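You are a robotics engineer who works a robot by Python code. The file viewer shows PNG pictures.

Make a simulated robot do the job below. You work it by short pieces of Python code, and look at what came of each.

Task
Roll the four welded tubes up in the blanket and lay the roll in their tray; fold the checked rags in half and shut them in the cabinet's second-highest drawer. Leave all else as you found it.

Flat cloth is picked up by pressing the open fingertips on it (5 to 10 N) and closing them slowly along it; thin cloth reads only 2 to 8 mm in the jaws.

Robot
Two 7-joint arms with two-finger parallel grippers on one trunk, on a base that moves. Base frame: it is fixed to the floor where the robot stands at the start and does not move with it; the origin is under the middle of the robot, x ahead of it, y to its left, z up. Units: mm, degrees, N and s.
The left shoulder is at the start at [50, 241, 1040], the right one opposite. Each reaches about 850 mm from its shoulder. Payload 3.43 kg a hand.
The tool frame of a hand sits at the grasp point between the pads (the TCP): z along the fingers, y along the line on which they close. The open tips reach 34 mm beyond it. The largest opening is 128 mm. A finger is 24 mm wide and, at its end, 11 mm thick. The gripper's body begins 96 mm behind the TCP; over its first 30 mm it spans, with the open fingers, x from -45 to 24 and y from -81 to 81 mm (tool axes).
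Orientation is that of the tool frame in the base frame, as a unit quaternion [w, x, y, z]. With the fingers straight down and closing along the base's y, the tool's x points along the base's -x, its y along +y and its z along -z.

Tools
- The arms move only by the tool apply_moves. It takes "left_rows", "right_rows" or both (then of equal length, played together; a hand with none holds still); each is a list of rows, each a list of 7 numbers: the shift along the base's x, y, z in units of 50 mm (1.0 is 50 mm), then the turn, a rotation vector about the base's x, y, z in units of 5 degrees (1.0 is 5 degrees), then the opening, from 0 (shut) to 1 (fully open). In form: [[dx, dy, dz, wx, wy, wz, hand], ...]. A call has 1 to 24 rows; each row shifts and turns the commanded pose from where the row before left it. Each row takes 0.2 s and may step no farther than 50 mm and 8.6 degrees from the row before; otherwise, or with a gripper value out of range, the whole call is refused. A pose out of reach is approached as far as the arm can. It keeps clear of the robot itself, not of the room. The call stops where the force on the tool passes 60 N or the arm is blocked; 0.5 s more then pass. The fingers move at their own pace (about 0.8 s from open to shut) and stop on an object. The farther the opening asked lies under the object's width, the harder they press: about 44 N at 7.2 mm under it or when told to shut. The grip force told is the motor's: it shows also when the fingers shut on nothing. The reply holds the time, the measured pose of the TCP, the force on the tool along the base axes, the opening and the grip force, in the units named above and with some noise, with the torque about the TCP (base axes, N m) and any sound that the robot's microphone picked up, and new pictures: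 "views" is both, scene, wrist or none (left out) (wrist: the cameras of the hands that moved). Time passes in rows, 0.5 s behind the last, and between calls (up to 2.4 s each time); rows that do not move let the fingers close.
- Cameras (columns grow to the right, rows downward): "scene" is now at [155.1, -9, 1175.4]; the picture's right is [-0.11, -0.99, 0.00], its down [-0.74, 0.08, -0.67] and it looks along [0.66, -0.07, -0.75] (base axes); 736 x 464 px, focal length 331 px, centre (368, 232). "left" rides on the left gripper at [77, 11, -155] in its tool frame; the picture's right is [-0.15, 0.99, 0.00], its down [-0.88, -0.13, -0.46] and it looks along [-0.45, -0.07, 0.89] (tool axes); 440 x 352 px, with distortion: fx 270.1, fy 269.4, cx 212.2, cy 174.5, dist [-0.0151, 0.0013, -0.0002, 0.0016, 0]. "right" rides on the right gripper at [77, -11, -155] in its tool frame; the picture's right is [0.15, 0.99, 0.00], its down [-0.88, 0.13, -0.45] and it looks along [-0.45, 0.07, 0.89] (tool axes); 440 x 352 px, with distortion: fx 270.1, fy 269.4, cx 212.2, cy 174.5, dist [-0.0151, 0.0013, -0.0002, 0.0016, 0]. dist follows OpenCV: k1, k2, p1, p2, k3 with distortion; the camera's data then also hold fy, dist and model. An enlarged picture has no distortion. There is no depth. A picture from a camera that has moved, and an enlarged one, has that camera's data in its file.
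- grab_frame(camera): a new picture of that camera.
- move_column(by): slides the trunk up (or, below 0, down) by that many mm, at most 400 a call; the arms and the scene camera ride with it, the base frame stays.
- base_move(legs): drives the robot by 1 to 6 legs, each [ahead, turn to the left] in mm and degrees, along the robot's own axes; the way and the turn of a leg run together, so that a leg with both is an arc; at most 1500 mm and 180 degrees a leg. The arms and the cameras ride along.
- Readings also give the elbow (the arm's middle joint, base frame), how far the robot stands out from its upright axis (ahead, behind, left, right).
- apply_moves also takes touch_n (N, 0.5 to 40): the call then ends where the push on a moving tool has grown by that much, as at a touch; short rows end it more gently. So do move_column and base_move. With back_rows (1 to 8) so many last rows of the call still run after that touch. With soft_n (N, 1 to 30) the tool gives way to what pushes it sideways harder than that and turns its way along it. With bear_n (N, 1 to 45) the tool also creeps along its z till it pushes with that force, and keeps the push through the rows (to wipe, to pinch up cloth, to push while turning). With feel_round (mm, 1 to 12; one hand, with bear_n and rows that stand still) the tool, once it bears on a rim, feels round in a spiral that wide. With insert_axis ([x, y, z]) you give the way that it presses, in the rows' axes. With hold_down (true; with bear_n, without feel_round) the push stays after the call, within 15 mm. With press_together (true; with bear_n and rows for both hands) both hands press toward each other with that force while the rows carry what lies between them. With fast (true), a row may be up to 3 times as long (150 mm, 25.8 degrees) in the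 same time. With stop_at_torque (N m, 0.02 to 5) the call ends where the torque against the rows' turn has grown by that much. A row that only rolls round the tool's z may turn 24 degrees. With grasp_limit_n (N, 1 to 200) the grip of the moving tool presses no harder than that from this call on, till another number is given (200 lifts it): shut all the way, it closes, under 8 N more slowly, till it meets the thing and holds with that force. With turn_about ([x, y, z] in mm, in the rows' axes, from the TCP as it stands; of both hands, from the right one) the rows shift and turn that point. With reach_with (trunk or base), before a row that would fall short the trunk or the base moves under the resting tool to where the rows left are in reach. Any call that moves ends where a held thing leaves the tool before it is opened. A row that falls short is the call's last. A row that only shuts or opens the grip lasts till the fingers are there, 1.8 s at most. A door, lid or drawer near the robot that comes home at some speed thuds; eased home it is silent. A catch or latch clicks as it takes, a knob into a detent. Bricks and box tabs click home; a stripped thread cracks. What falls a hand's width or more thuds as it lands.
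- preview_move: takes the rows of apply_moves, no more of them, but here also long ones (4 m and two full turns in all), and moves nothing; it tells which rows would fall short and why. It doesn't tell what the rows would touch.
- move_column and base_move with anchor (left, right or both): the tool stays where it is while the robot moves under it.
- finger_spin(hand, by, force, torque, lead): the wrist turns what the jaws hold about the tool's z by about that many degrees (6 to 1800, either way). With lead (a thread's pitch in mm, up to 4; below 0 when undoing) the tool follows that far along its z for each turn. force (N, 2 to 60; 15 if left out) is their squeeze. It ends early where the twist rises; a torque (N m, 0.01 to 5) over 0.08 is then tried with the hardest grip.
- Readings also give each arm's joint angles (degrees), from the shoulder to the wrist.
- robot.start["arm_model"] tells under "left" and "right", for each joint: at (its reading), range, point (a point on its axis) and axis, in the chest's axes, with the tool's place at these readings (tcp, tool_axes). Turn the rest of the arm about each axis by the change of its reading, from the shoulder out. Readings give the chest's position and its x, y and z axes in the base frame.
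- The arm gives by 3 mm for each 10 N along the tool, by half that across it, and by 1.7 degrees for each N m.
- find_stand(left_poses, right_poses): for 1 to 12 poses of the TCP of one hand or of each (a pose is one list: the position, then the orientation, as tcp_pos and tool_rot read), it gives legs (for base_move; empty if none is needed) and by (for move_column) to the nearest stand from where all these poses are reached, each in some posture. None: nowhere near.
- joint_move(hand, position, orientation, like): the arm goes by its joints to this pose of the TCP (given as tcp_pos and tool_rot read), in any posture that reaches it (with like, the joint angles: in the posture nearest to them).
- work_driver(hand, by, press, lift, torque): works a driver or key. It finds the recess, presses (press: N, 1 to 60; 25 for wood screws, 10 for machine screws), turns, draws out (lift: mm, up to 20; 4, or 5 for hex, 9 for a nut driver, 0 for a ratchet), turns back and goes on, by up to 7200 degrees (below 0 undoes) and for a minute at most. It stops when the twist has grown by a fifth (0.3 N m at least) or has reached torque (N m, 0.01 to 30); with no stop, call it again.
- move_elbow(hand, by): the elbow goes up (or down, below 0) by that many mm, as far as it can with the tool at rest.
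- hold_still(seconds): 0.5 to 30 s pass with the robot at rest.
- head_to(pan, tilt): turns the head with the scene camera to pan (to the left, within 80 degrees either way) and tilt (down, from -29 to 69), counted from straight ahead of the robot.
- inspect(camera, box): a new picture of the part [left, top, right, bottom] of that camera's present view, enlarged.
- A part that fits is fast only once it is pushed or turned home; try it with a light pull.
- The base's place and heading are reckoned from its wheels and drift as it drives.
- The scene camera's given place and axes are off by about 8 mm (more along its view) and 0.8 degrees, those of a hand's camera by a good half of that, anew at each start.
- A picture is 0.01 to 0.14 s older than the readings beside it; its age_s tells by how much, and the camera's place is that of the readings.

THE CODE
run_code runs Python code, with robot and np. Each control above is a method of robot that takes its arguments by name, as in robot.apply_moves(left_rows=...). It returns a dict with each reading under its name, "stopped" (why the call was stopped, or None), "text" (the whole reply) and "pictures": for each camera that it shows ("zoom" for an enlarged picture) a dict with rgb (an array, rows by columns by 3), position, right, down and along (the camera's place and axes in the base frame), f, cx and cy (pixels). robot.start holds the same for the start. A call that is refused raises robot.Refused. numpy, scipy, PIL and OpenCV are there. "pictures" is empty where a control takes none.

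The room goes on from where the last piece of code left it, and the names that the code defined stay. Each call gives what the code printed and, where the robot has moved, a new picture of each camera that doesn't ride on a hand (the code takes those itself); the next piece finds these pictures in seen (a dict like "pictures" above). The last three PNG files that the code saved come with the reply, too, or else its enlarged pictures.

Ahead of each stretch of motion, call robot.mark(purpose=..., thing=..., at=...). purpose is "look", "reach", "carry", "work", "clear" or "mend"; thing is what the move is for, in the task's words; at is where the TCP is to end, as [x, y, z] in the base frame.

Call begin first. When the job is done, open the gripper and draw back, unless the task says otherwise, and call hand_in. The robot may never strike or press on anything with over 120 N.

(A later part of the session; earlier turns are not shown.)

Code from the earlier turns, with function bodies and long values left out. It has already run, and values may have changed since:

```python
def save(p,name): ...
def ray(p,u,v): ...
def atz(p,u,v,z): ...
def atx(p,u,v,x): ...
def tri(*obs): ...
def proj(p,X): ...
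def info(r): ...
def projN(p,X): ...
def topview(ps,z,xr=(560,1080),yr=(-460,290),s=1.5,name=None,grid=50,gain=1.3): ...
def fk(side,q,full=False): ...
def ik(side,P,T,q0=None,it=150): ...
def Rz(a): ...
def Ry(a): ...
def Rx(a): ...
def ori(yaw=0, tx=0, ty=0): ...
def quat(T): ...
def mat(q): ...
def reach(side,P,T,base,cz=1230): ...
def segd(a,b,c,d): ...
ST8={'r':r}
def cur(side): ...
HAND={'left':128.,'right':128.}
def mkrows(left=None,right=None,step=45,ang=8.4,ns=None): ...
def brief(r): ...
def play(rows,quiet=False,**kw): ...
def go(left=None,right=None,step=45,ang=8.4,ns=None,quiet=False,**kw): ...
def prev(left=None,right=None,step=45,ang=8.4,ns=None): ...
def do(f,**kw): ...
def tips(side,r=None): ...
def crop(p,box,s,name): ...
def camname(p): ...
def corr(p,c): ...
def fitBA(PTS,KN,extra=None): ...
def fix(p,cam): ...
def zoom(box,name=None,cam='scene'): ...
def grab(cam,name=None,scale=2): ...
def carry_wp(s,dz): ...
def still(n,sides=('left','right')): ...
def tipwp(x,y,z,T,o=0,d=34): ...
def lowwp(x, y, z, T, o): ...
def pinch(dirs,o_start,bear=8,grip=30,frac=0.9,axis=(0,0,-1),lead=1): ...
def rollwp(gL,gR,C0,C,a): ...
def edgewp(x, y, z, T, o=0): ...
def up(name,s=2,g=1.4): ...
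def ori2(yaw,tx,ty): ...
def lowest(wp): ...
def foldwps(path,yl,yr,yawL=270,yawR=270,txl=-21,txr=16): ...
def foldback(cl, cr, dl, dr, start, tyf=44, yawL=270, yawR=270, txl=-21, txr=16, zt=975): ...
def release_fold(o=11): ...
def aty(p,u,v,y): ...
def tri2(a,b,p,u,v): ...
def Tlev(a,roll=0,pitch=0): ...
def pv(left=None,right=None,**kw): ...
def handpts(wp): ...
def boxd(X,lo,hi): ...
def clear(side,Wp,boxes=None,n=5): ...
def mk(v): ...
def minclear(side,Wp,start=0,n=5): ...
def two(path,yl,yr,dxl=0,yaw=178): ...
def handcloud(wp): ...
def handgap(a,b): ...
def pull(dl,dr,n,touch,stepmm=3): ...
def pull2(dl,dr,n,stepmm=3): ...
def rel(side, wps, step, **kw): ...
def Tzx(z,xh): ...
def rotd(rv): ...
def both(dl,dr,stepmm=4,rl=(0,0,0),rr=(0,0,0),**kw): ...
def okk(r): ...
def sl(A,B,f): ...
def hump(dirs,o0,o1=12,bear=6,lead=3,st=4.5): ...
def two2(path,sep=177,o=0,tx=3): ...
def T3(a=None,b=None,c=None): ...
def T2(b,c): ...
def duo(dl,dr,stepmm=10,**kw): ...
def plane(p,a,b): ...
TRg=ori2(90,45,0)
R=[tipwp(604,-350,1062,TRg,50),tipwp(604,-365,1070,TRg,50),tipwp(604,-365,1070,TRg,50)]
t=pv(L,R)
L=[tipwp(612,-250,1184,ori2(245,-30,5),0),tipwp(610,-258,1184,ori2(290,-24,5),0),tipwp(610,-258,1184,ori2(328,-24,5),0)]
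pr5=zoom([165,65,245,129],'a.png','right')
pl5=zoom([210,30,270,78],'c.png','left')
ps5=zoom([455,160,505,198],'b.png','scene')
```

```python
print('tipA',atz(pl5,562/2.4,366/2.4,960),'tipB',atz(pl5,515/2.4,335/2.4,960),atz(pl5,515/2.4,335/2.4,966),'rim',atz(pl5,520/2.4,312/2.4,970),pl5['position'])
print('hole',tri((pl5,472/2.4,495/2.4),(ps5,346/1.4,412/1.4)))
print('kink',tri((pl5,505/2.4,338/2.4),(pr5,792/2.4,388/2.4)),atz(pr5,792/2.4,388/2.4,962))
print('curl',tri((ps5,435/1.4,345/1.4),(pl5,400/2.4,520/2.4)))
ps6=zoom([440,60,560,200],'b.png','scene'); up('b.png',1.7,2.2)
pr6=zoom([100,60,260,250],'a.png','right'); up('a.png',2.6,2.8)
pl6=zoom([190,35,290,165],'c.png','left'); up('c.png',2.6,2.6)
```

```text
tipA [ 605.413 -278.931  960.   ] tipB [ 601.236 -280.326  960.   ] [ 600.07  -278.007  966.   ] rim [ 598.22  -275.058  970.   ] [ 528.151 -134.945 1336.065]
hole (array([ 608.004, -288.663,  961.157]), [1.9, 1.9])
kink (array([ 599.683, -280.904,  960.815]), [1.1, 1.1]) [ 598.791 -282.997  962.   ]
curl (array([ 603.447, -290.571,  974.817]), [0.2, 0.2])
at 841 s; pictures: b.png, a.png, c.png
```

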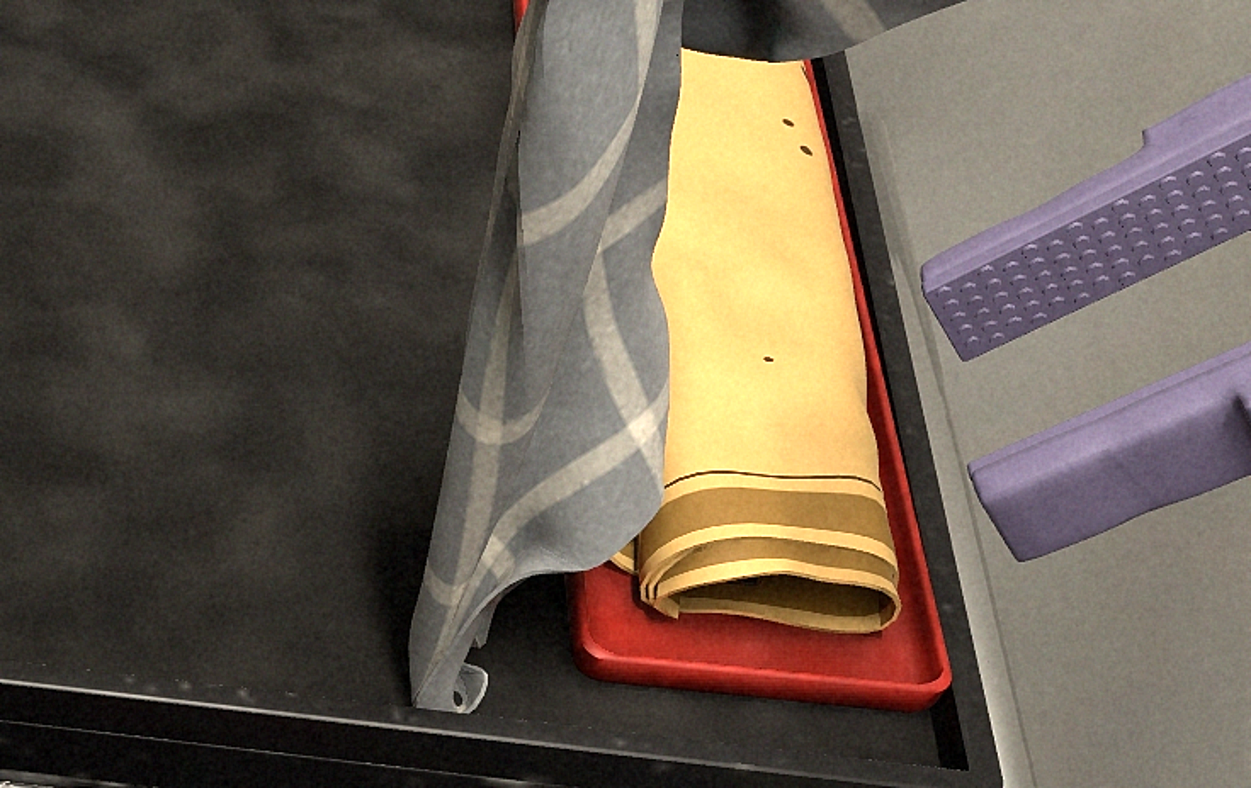

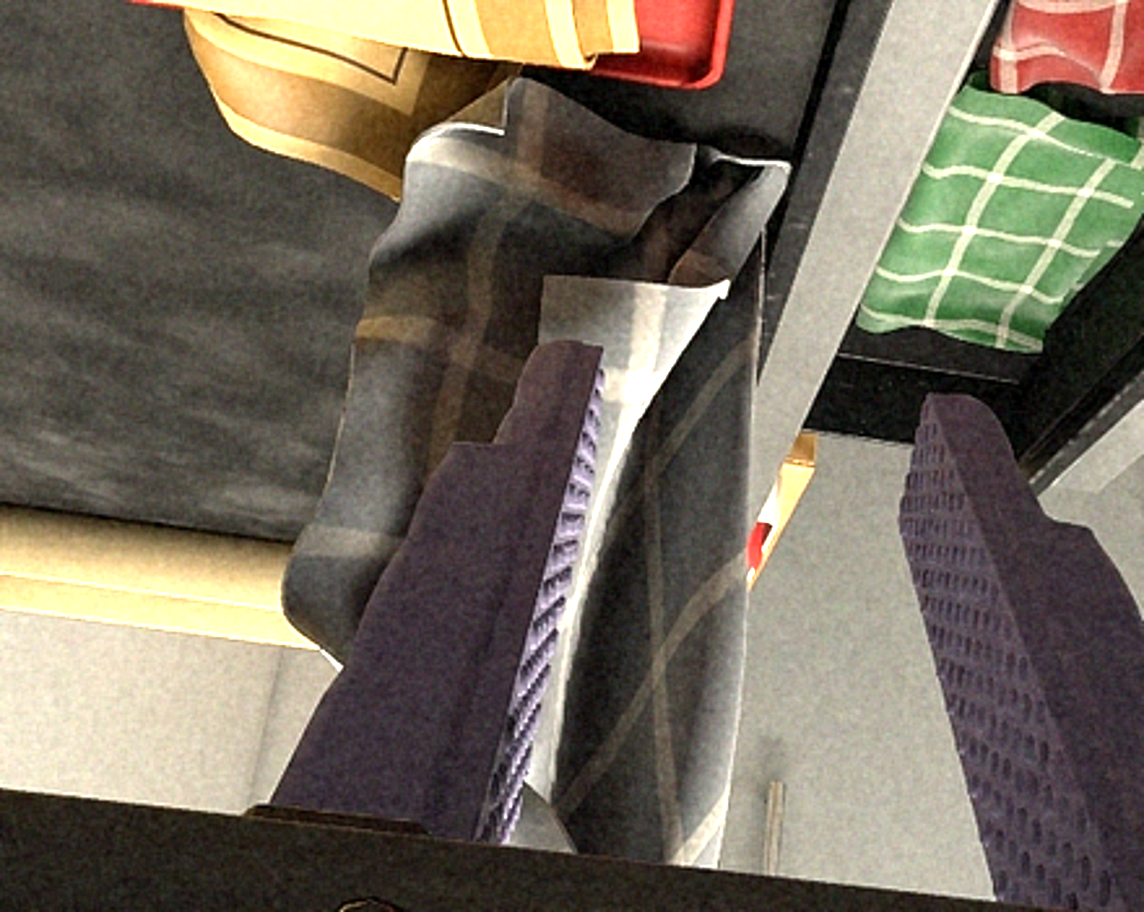

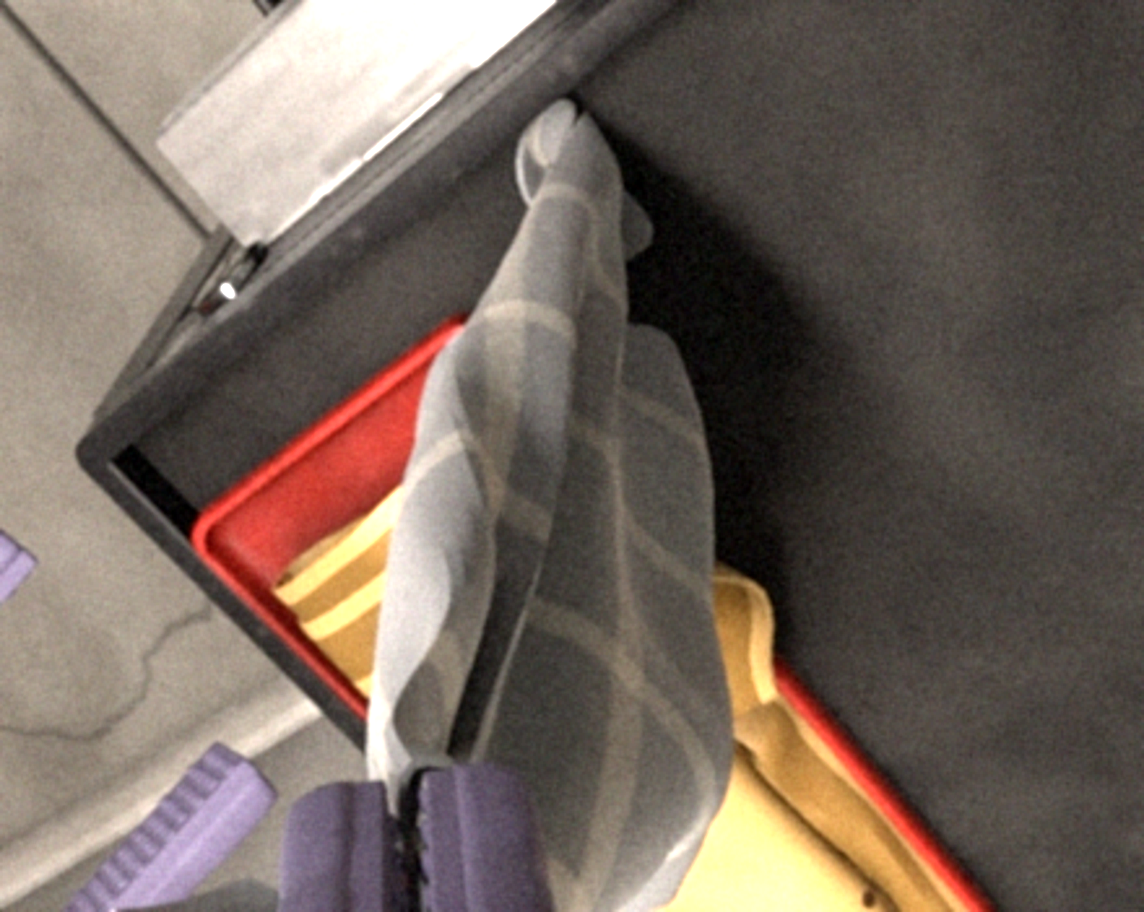

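```python
TLb=ori2(172,-38,5)
L=[tipwp(610,-256,1184,ori2(275,-26,5),0),tipwp(609,-254,1184,ori2(222,-32,5),0),tipwp(607,-252,1184,TLb,0)]
TRh=ori2(90,50,5)
R=[tipwp(604,-362,1090,TRg,50),tipwp(604,-350,1115,sl(TRg,TRh,.5),50),tipwp(604,-312,1140,TRh,44)]
print(pv(L,R),[handgap(a,b) for a,b in zip(L,R)])
Rg=tipwp(605,-250,1100,TRh,0); print(handgap(L[-1],Rg))
TLl=ori2(90,-48,5)
Lg=tipwp(603,-290,1022,TLl,0); print(handgap(Lg,Rg))
# swing test
def sw(el,dl=75,dr=160,c=(597,-279,962)):
    u=np.array([-np.cos(np.radians(el)),0,np.sin(np.radians(el))]); c=np.array(c)
    return tipwp(*(c+u*dl+[0,-11,-10]),TLl,0),tipwp(*(c+u*dr+[0,15,-12]),TRh,0)
LL=L+[tipwp(600,-170,1130,ori2(130,-45,5),50),tipwp(603,-230,1075,TLl,50),Lg]; RR=R+[Rg]*3
for el in (80,55,30,5):
    a,b=sw(el); LL.append(a); RR.append(b); print(el,handgap(a,b),end='; ')
print(pv(LL,RR))
```

```text
every row is in reach [124, 99, 59]
50
18
80 32; 55 22; 30 26; 5 40; every row is in reach
at 841 s; pictures: scene
```

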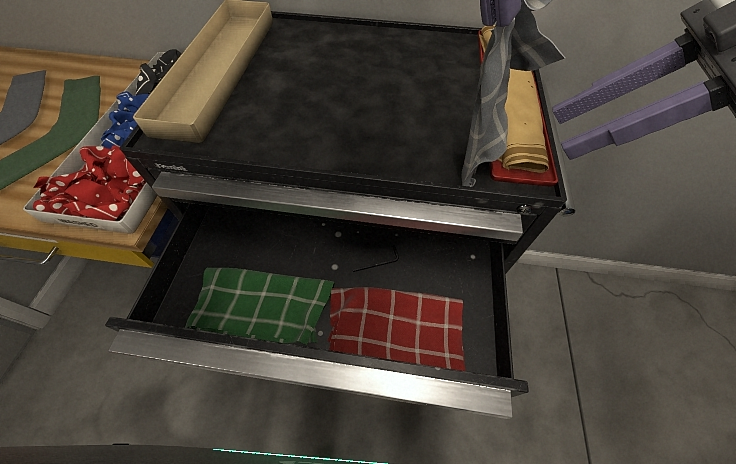

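```python
R=[tipwp(604,-368,1085,TRg,50),tipwp(604,-360,1110,sl(TRg,TRh,.5),50),tipwp(604,-312,1140,TRh,44)]
r=go(L,R,step=25)
pr5=grab('right','a.png',2); up('a.png',1.2,2.2)
pl5=grab('left','c.png',2); up('c.png',1.2,2.4)
ps5=zoom([380,0,620,225],'b.png','scene'); up('b.png',1.7,2.0)
```

```text
t=845.7 stop=None
 L P=[605.2, -231.3, 1213.0] z=[ 0.06 -0.62 -0.78] x=[ 0.98 -0.11  0.17] F=[-1.0, 0.9, -6.7] open=2.7 grip=43.9 q=[120, 18, -104, 80, -40, 58, 40]
 R P=[601.8, -338.3, 1162.3] z=[ 0.05  0.76 -0.64] x=[ 0.06 -0.64 -0.76] F=[0.8, 0.5, 1.4] open=44.9 grip=0.0 q=[81, 61, -63, 97, 124, -74, -53]
 base [115.3, -187.5, 2.9] chest z 1232
 >> left joints allow a turn about the tool's z of: [220.0, -170.0]
 >> right joints allow a turn about the tool's z of: [240.0, -120.0]
 >> stops so far: 5, the hardest at 62 N
at 847 s; pictures: scene, a.png, c.png, b.png
```

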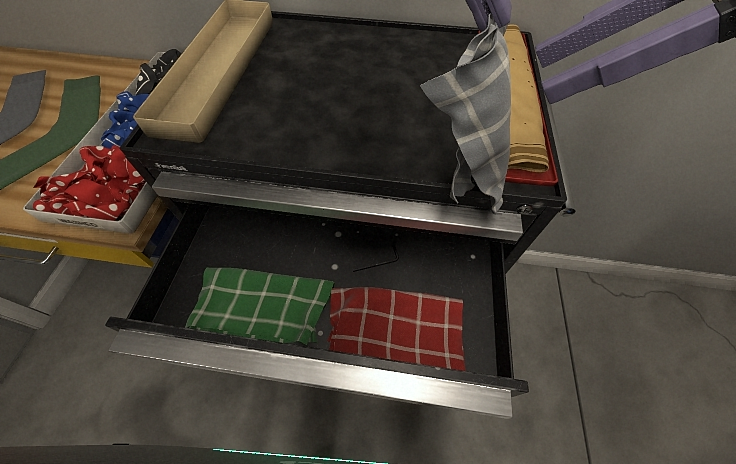

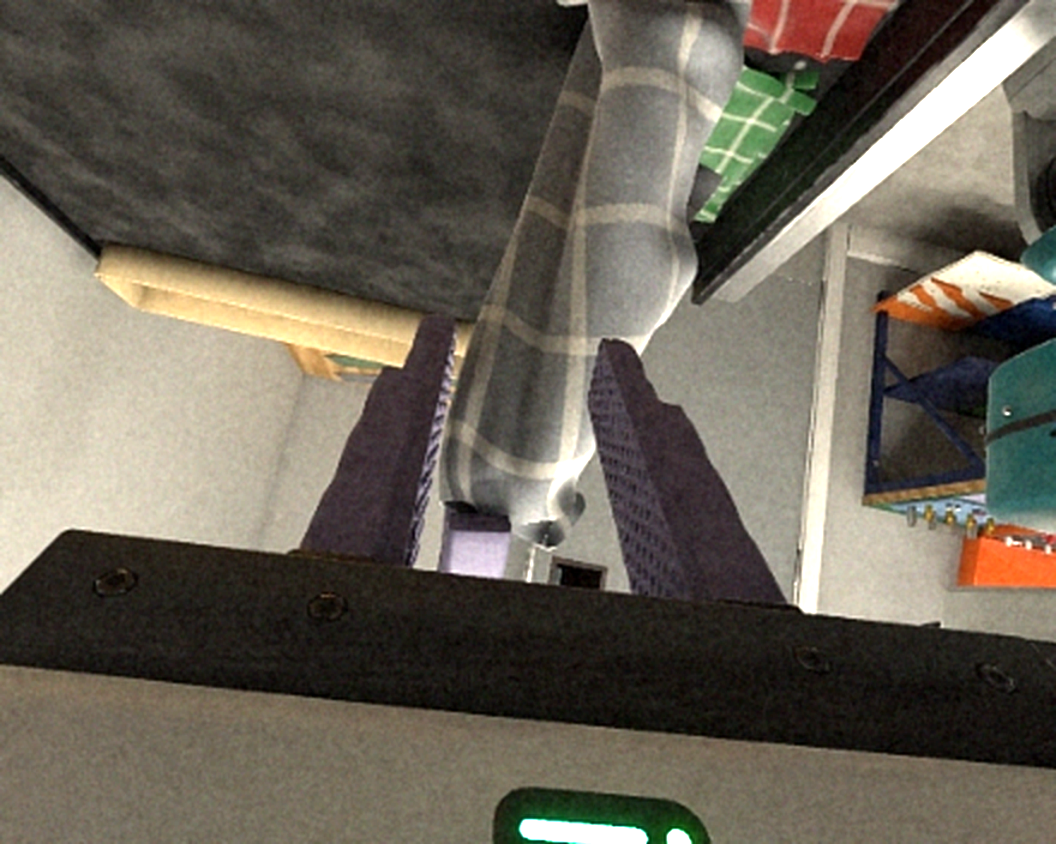

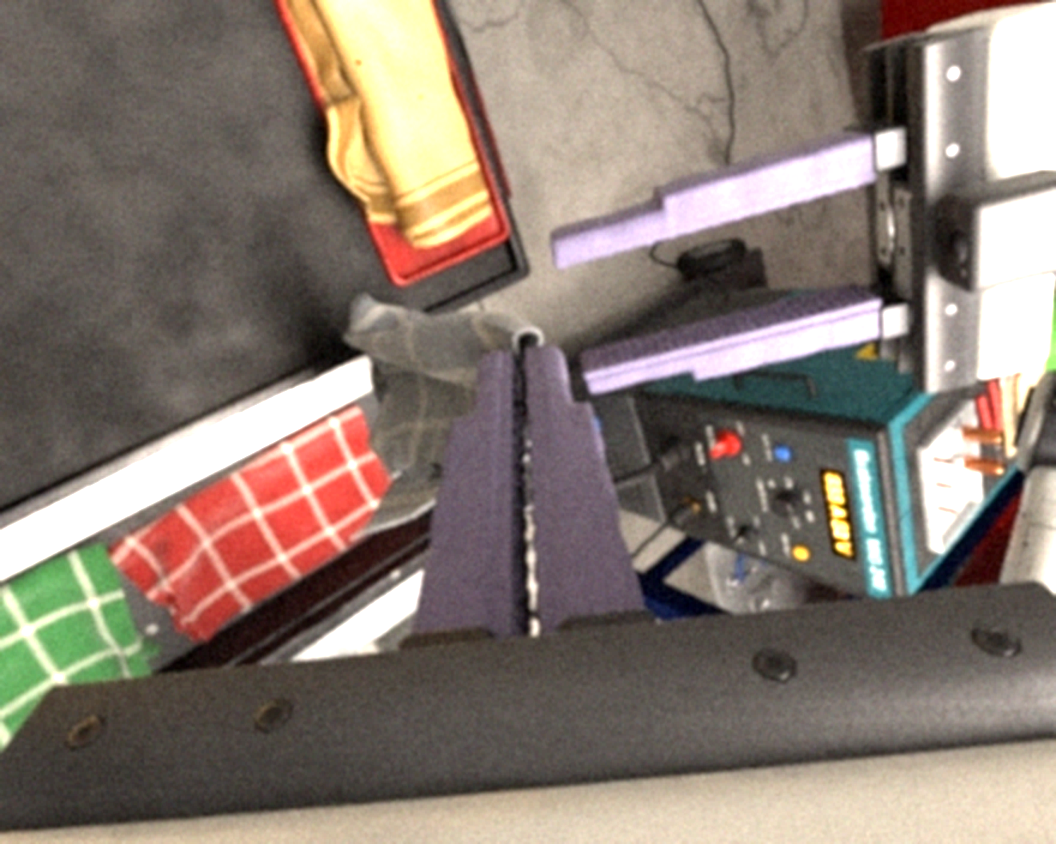

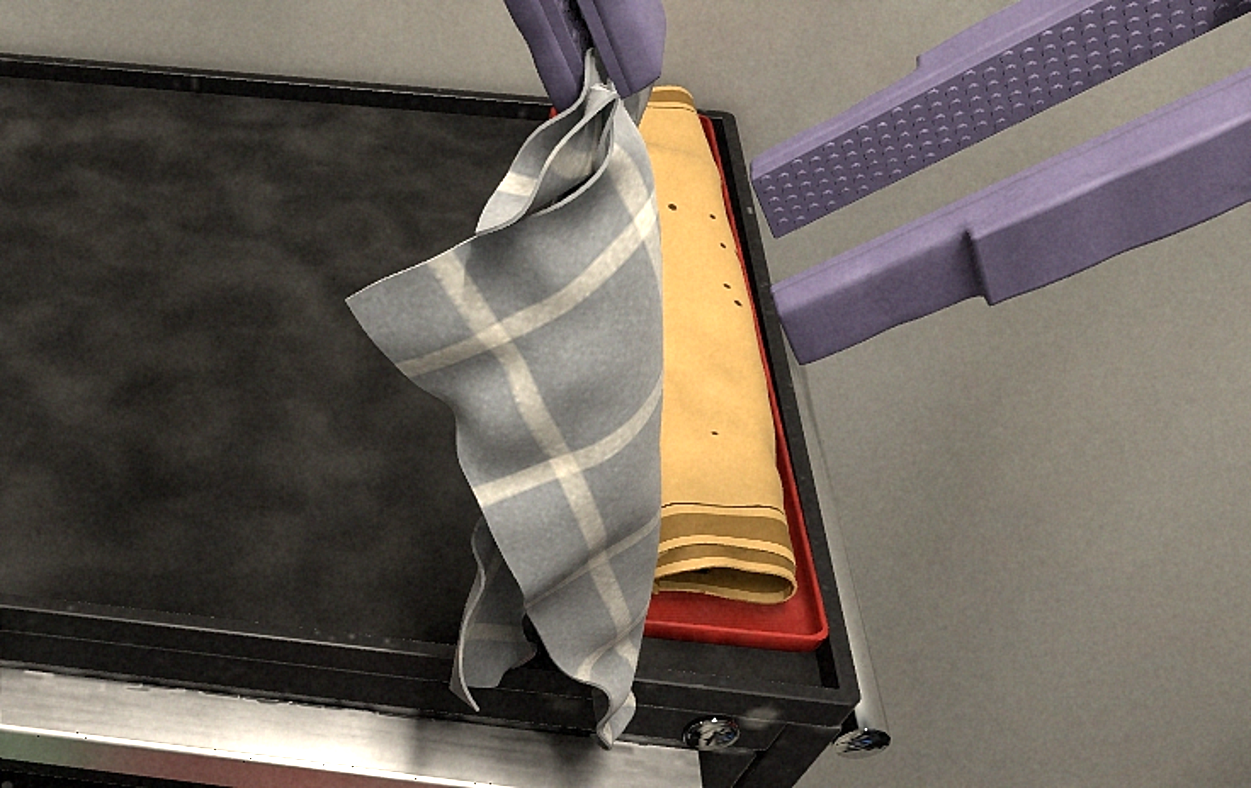

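```python
PL,TL,_=cur('left')
L=[(PL+[0,0,2],TL,0),(PL+[0,0,4],TL,0),(PL+[0,0,4],TL,0),(PL+[0,0,4],TL,0)]
R=[tipwp(594,-298,1134,TRh,80),tipwp(594,-243,1092,TRh,80),tipwp(608,-243,1092,TRh,16),tipwp(610,-243,1092,TRh,0)]
print(pv(L,R),[handgap(a,b) for a,b in zip(L,R)])
r=go(L,R,step=20,ns=[3,0,4,3],grasp_limit_n=200)
pr5=grab('right','a.png',2); up('a.png',1.2,2.2)
ps5=zoom([380,0,620,225],'b.png','scene'); up('b.png',1.7,2.0)
```

```text
every row is in reach [57, 37, 36, 36]
t=855.2 stop=None
 L P=[605.2, -231.8, 1215.8] z=[ 0.06 -0.61 -0.79] x=[ 0.98 -0.11  0.16] F=[-0.6, -0.2, -13.6] open=2.7 grip=44.1 q=[121, 18, -104, 80, -40, 58, 40]
 R P=[608.7, -269.1, 1113.1] z=[ 0.06  0.77 -0.64] x=[ 0.07 -0.64 -0.76] F=[-2.4, 1.5, 2.1] open=5.1 grip=8.5 q=[78, 54, -68, 100, 117, -63, -49]
 base [115.3, -187.5, 2.9] chest z 1231
 >> left joints allow a turn about the tool's z of: [220.0, -170.0]
 >> right joints allow a turn about the tool's z of: [250.0, -130.0]
 >> stops so far: 5, the hardest at 62 N
at 855 s; pictures: scene, a.png, b.png
```

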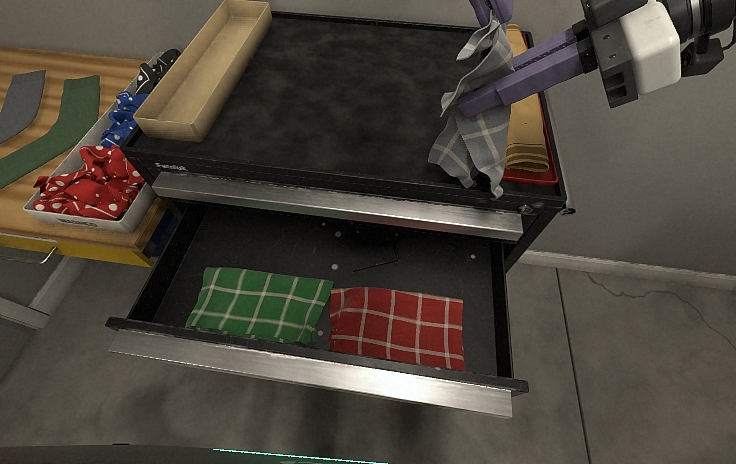

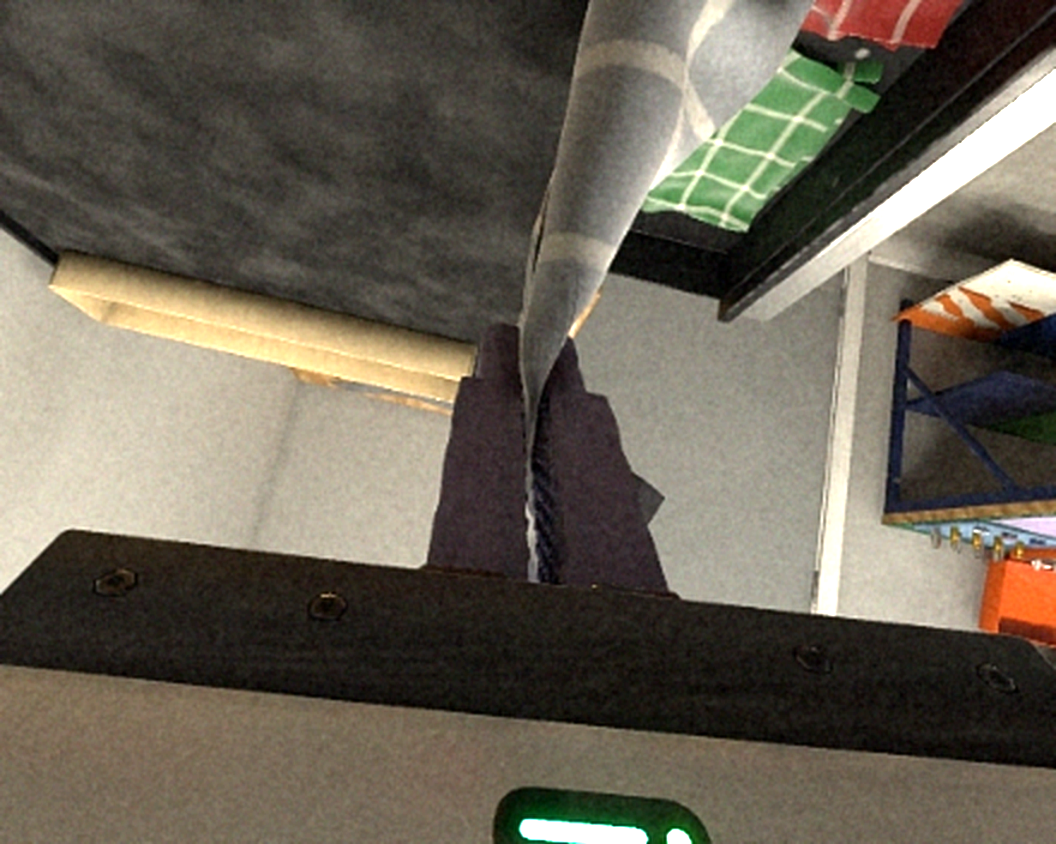

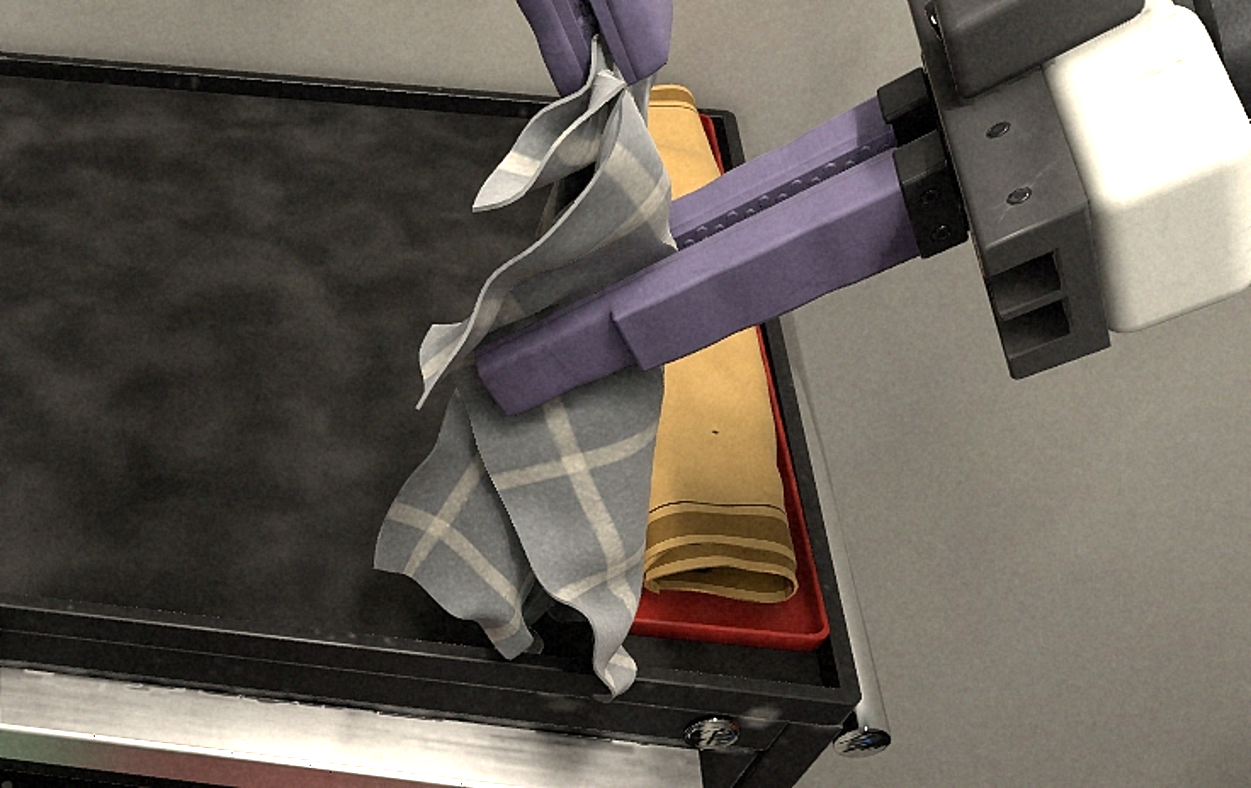

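```python
r=duo((0,0,-3),(0,0,9),3); print(r['right_grasp_force'])
TRh2=ori2(90,40,5)
PR,TR,_=cur('right'); gp=PR+10*TR[:,2]   # grip point
def atg(g,T,o=0,d=10): return (np.array(g,float)-d*T[:,2],T,o)
PL,TL,_=cur('left')
L=[(PL,TL,30),tipwp(604,-195,1190,ori2(150,-42,5),60),tipwp(596,-175,1125,ori2(110,-46,5),90),tipwp(594,-195,1092,TLl,104)]
R=[(PR,TR,0),(PR,TR,0),atg(gp+[-2,-8,1],sl(TR,TRh2,.6)),atg(gp+[-3,-12,1],TRh2)]
print(pv(L,R),[handgap(a,b) for a,b in zip(L,R)])
if r['right_grasp_force']>35:
    r=go(L,R,step=30,ns=[3,0,0,0])
pr5=grab('right','a.png',2); up('a.png',1.2,2.2)
pl5=grab('left','c.png',2); up('c.png',1.2,2.4)
ps5=zoom([380,0,620,225],'b.png','scene'); up('b.png',1.7,2.0)
```

```text
None
  left [ 607.8 -252.9 1188.9] F [-1.7, 1.2, -5.9] 6.3 open 2.7 z [ 0.063 -0.618 -0.784]
  right [ 610.7 -242.2 1097.5] F [-3.3, -1.2, -10.3] 10.9 open 4.9 z [ 0.056  0.766 -0.64 ]
8.5
every row is in reach [25, 57, 66, 45]
at 857 s; pictures: scene, a.png, c.png, b.png
```

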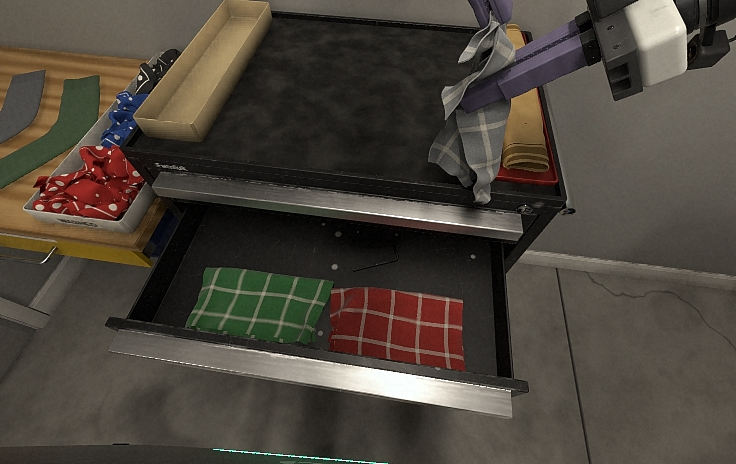

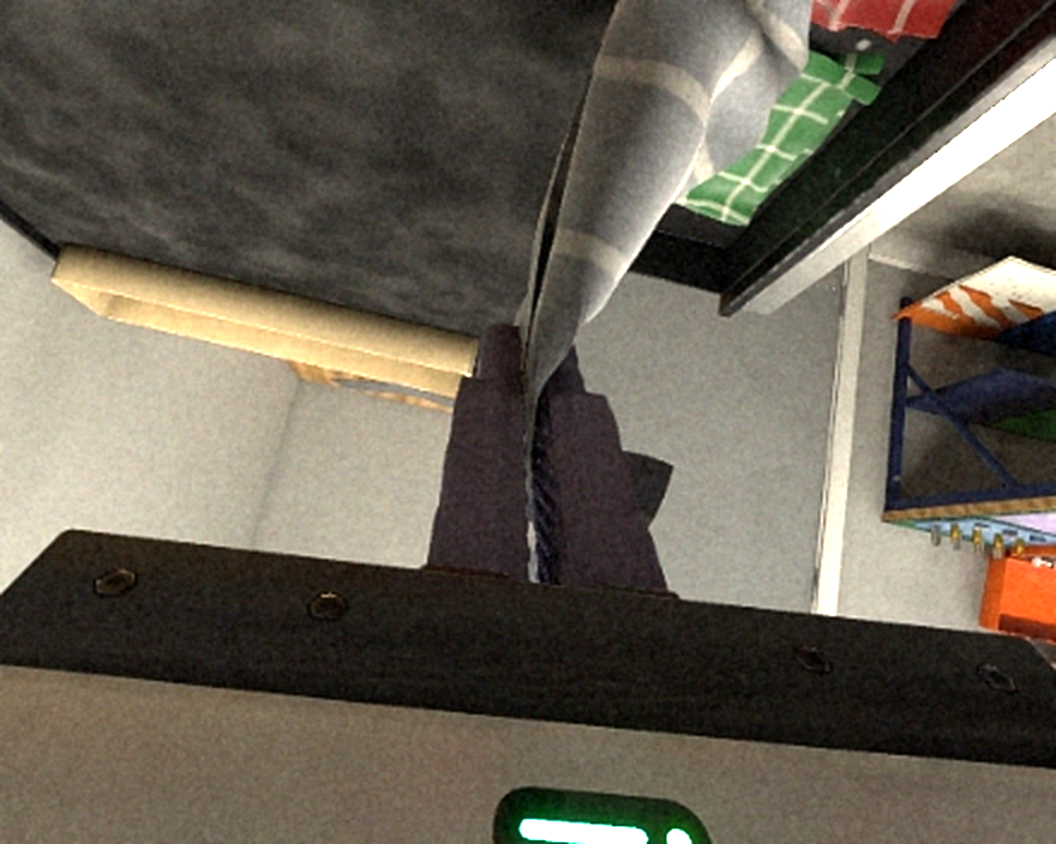

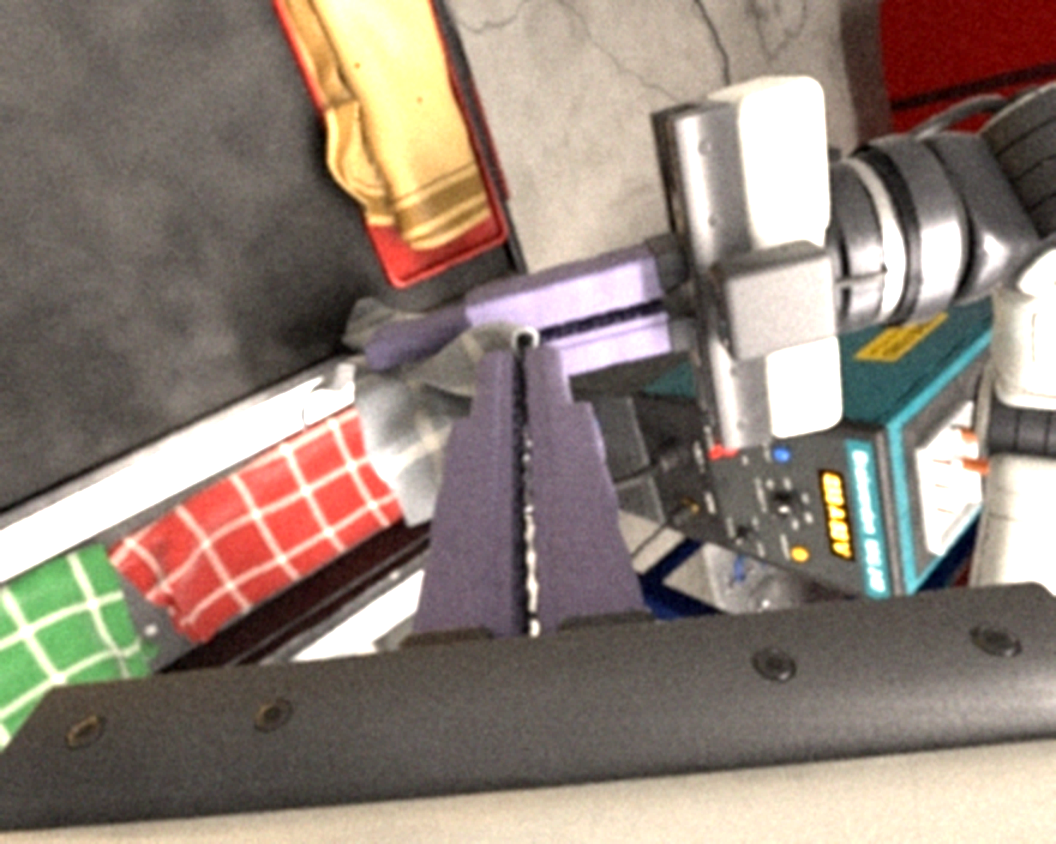

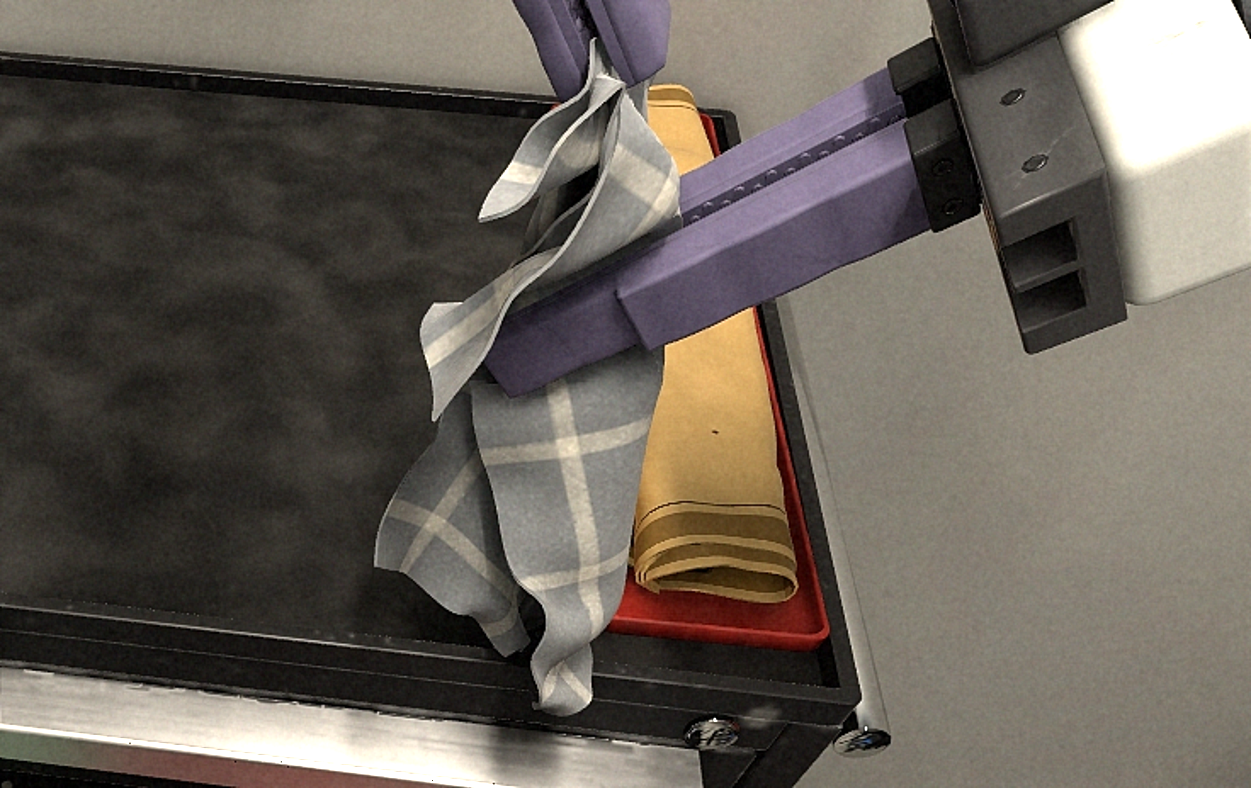

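```python
print(HAND)
r=play({'right':[[0,0,0,0,0,0,0]]},True); print(r['right_opening'],r['right_grasp_force'],r['time'])
if r['right_grasp_force']<35:
    r=play({'right':[[0,0,0,0,0,0,9/128],[0,0,0,0,0,0,0]]},True); print(r['right_opening'],r['right_grasp_force'],r['right_force'],r['left_force'],r['time'])
```

```text
{'left': 0.0, 'right': 0.0}
4.9 8.6 857.7
4.1 44.3 [-3.2, 0.2, -0.4] [-1.5, 0.4, -6.4] 859.2
at 859 s; pictures: scene
```

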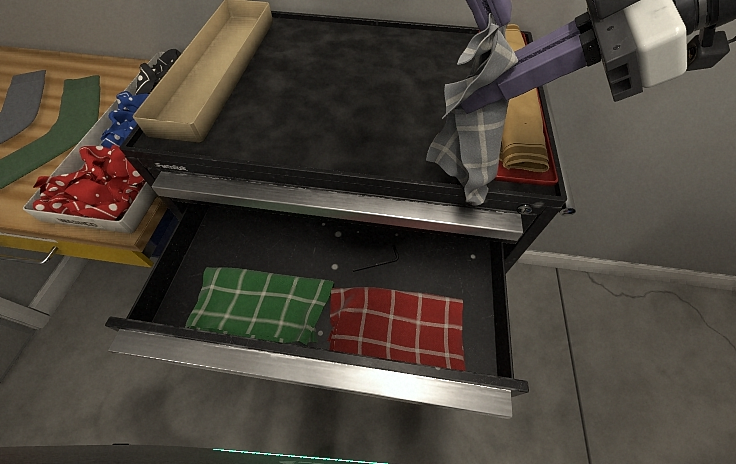

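```python
PR,TR,_=cur('right'); gp=PR+10*TR[:,2]
PL,TL,_=cur('left')
L=[(PL,TL,30),tipwp(604,-195,1195,ori2(150,-42,5),60),tipwp(596,-170,1128,ori2(110,-46,5),90),tipwp(594,-190,1092,TLl,104)]
R=[atg(gp+[0,0,7],TR),atg(gp+[0,-2,9],TR),atg(gp+[-2,-8,10],sl(TR,TRh2,.6)),atg(gp+[-3,-12,10],TRh2)]
print(pv(L,R),[handgap(a,b) for a,b in zip(L,R)])
r=go(L,R,step=30,ns=[3,0,0,0])
pr5=grab('right','a.png',2); up('a.png',1.2,2.2)
pl5=grab('left','c.png',2); up('c.png',1.2,2.4)
ps5=zoom([380,0,620,225],'b.png','scene'); up('b.png',1.7,2.0)
```

```text
every row is in reach [31, 61, 66, 51]
t=864.3 stop=None
 L P=[591.5, -165.2, 1112.3] z=[ 0.06 -0.74 -0.67] x=[-0.06 -0.67  0.74] F=[-1.8, 1.1, 0.6] open=103.9 grip=0.0 q=[96, 38, -91, 97, -57, 51, -45]
 R P=[606.0, -278.2, 1125.7] z=[ 0.06  0.64 -0.76] x=[ 0.05 -0.76 -0.64] F=[-1.8, 3.4, -22.3] open=4.1 grip=44.2 q=[85, 51, -70, 100, 111, -72, -40]
 base [115.3, -187.5, 2.9] chest z 1231
 >> left joints allow a turn about the tool's z of: [130.0, -270.0]
 >> right joints allow a turn about the tool's z of: [220.0, -130.0]
 >> stops so far: 5, the hardest at 62 N
at 864 s; pictures: scene, a.png, c.png, b.png
```

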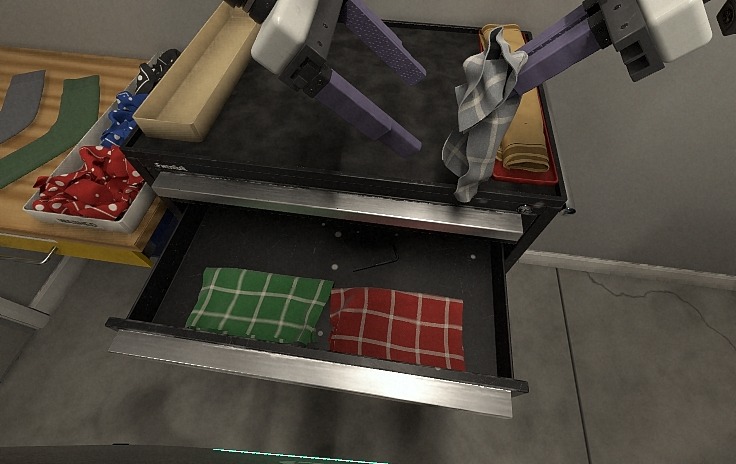

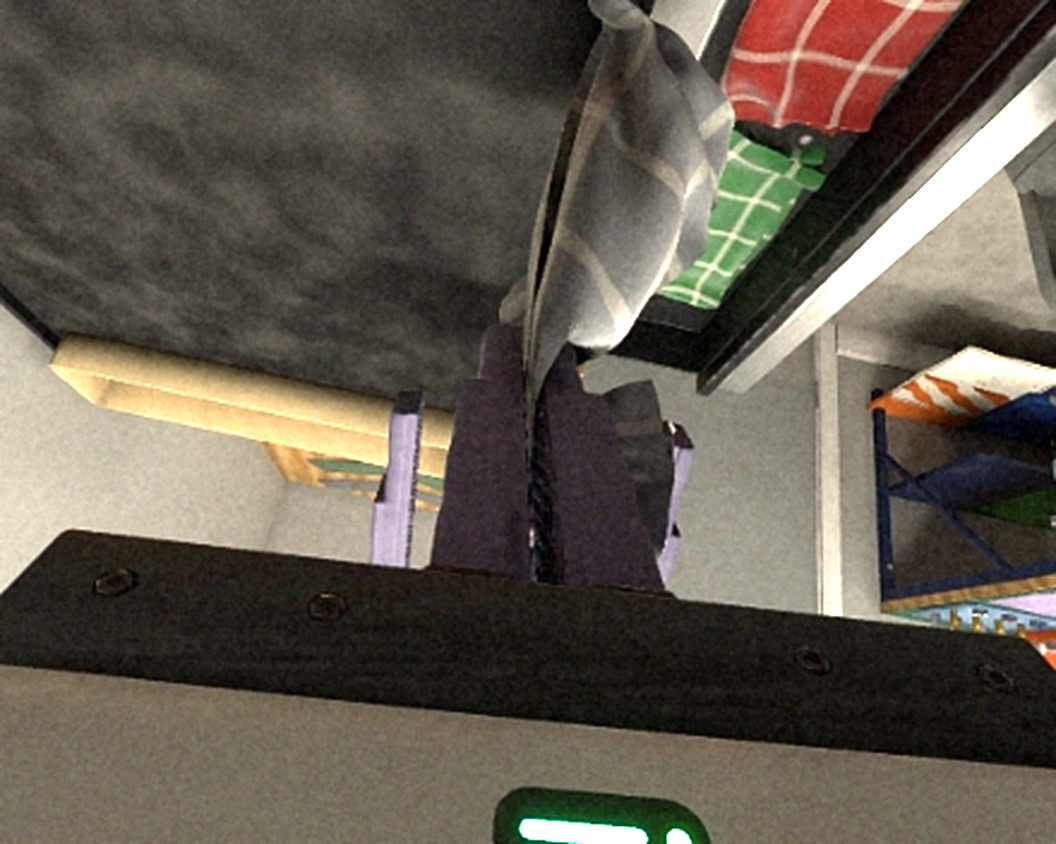

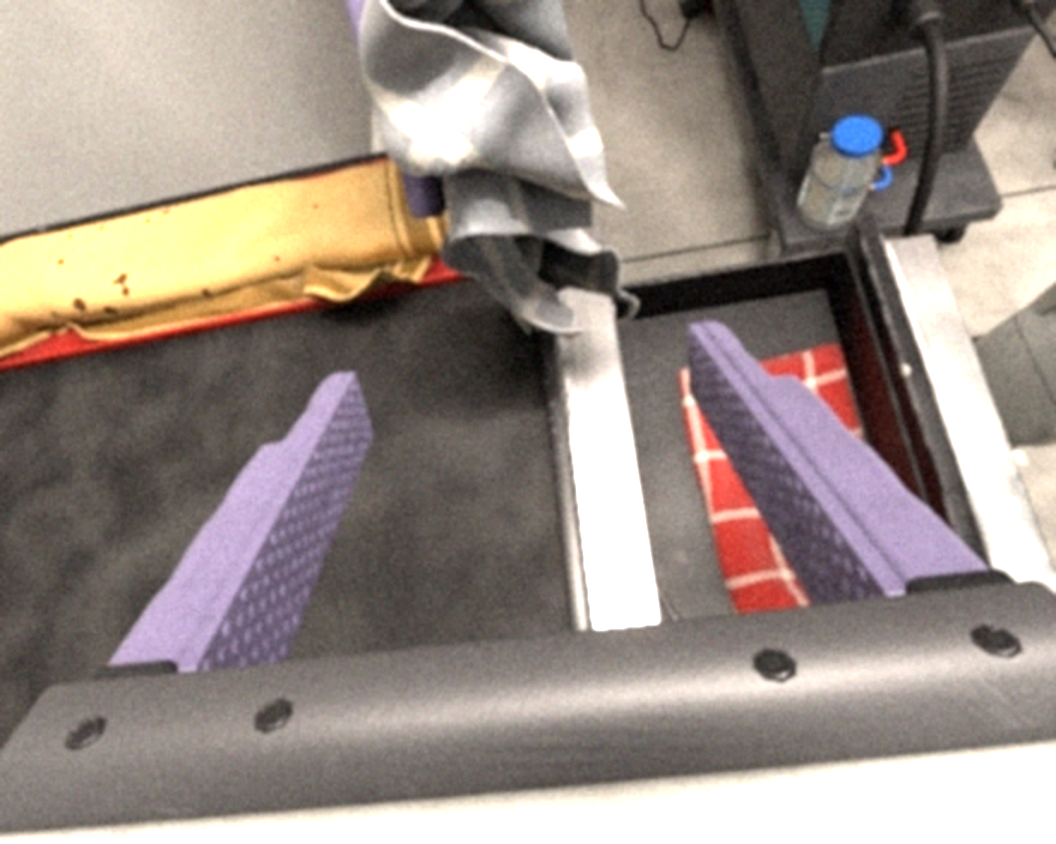

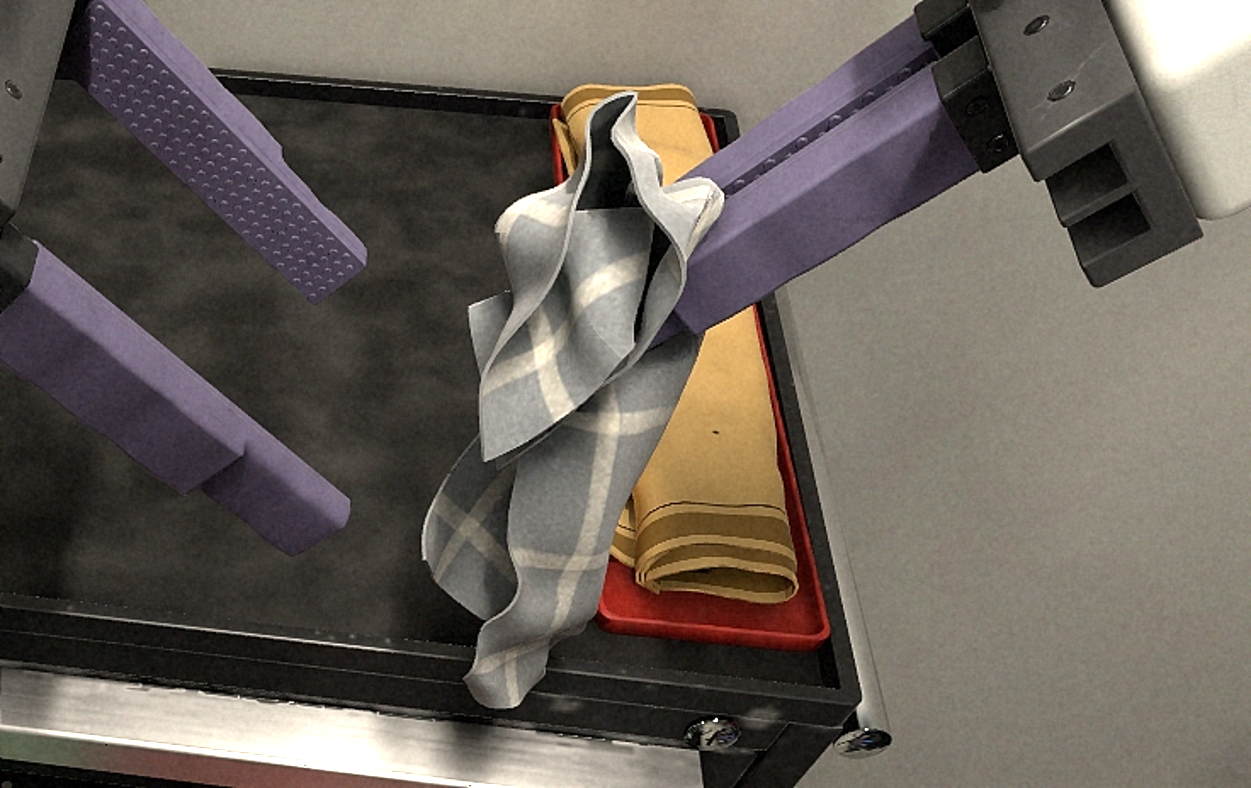

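```python
import inspect as _ins
grab('scene','s0.png'); grab('left','l0.png'); grab('right','r0.png')
print(cur('left')); print(cur('right'))
```

```text
(array([ 591.5, -165.2, 1112.3]), array([[-0.062, -0.997,  0.056],
       [-0.672,  0.   , -0.74 ],
       [ 0.738, -0.083, -0.67 ]]), 103.9)
(array([ 606. , -278.2, 1125.7]), array([[ 0.049, -0.997,  0.065],
       [-0.764,  0.004,  0.645],
       [-0.643, -0.081, -0.762]]), 4.1)
at 864 s; pictures: s0.png, l0.png, r0.png
```

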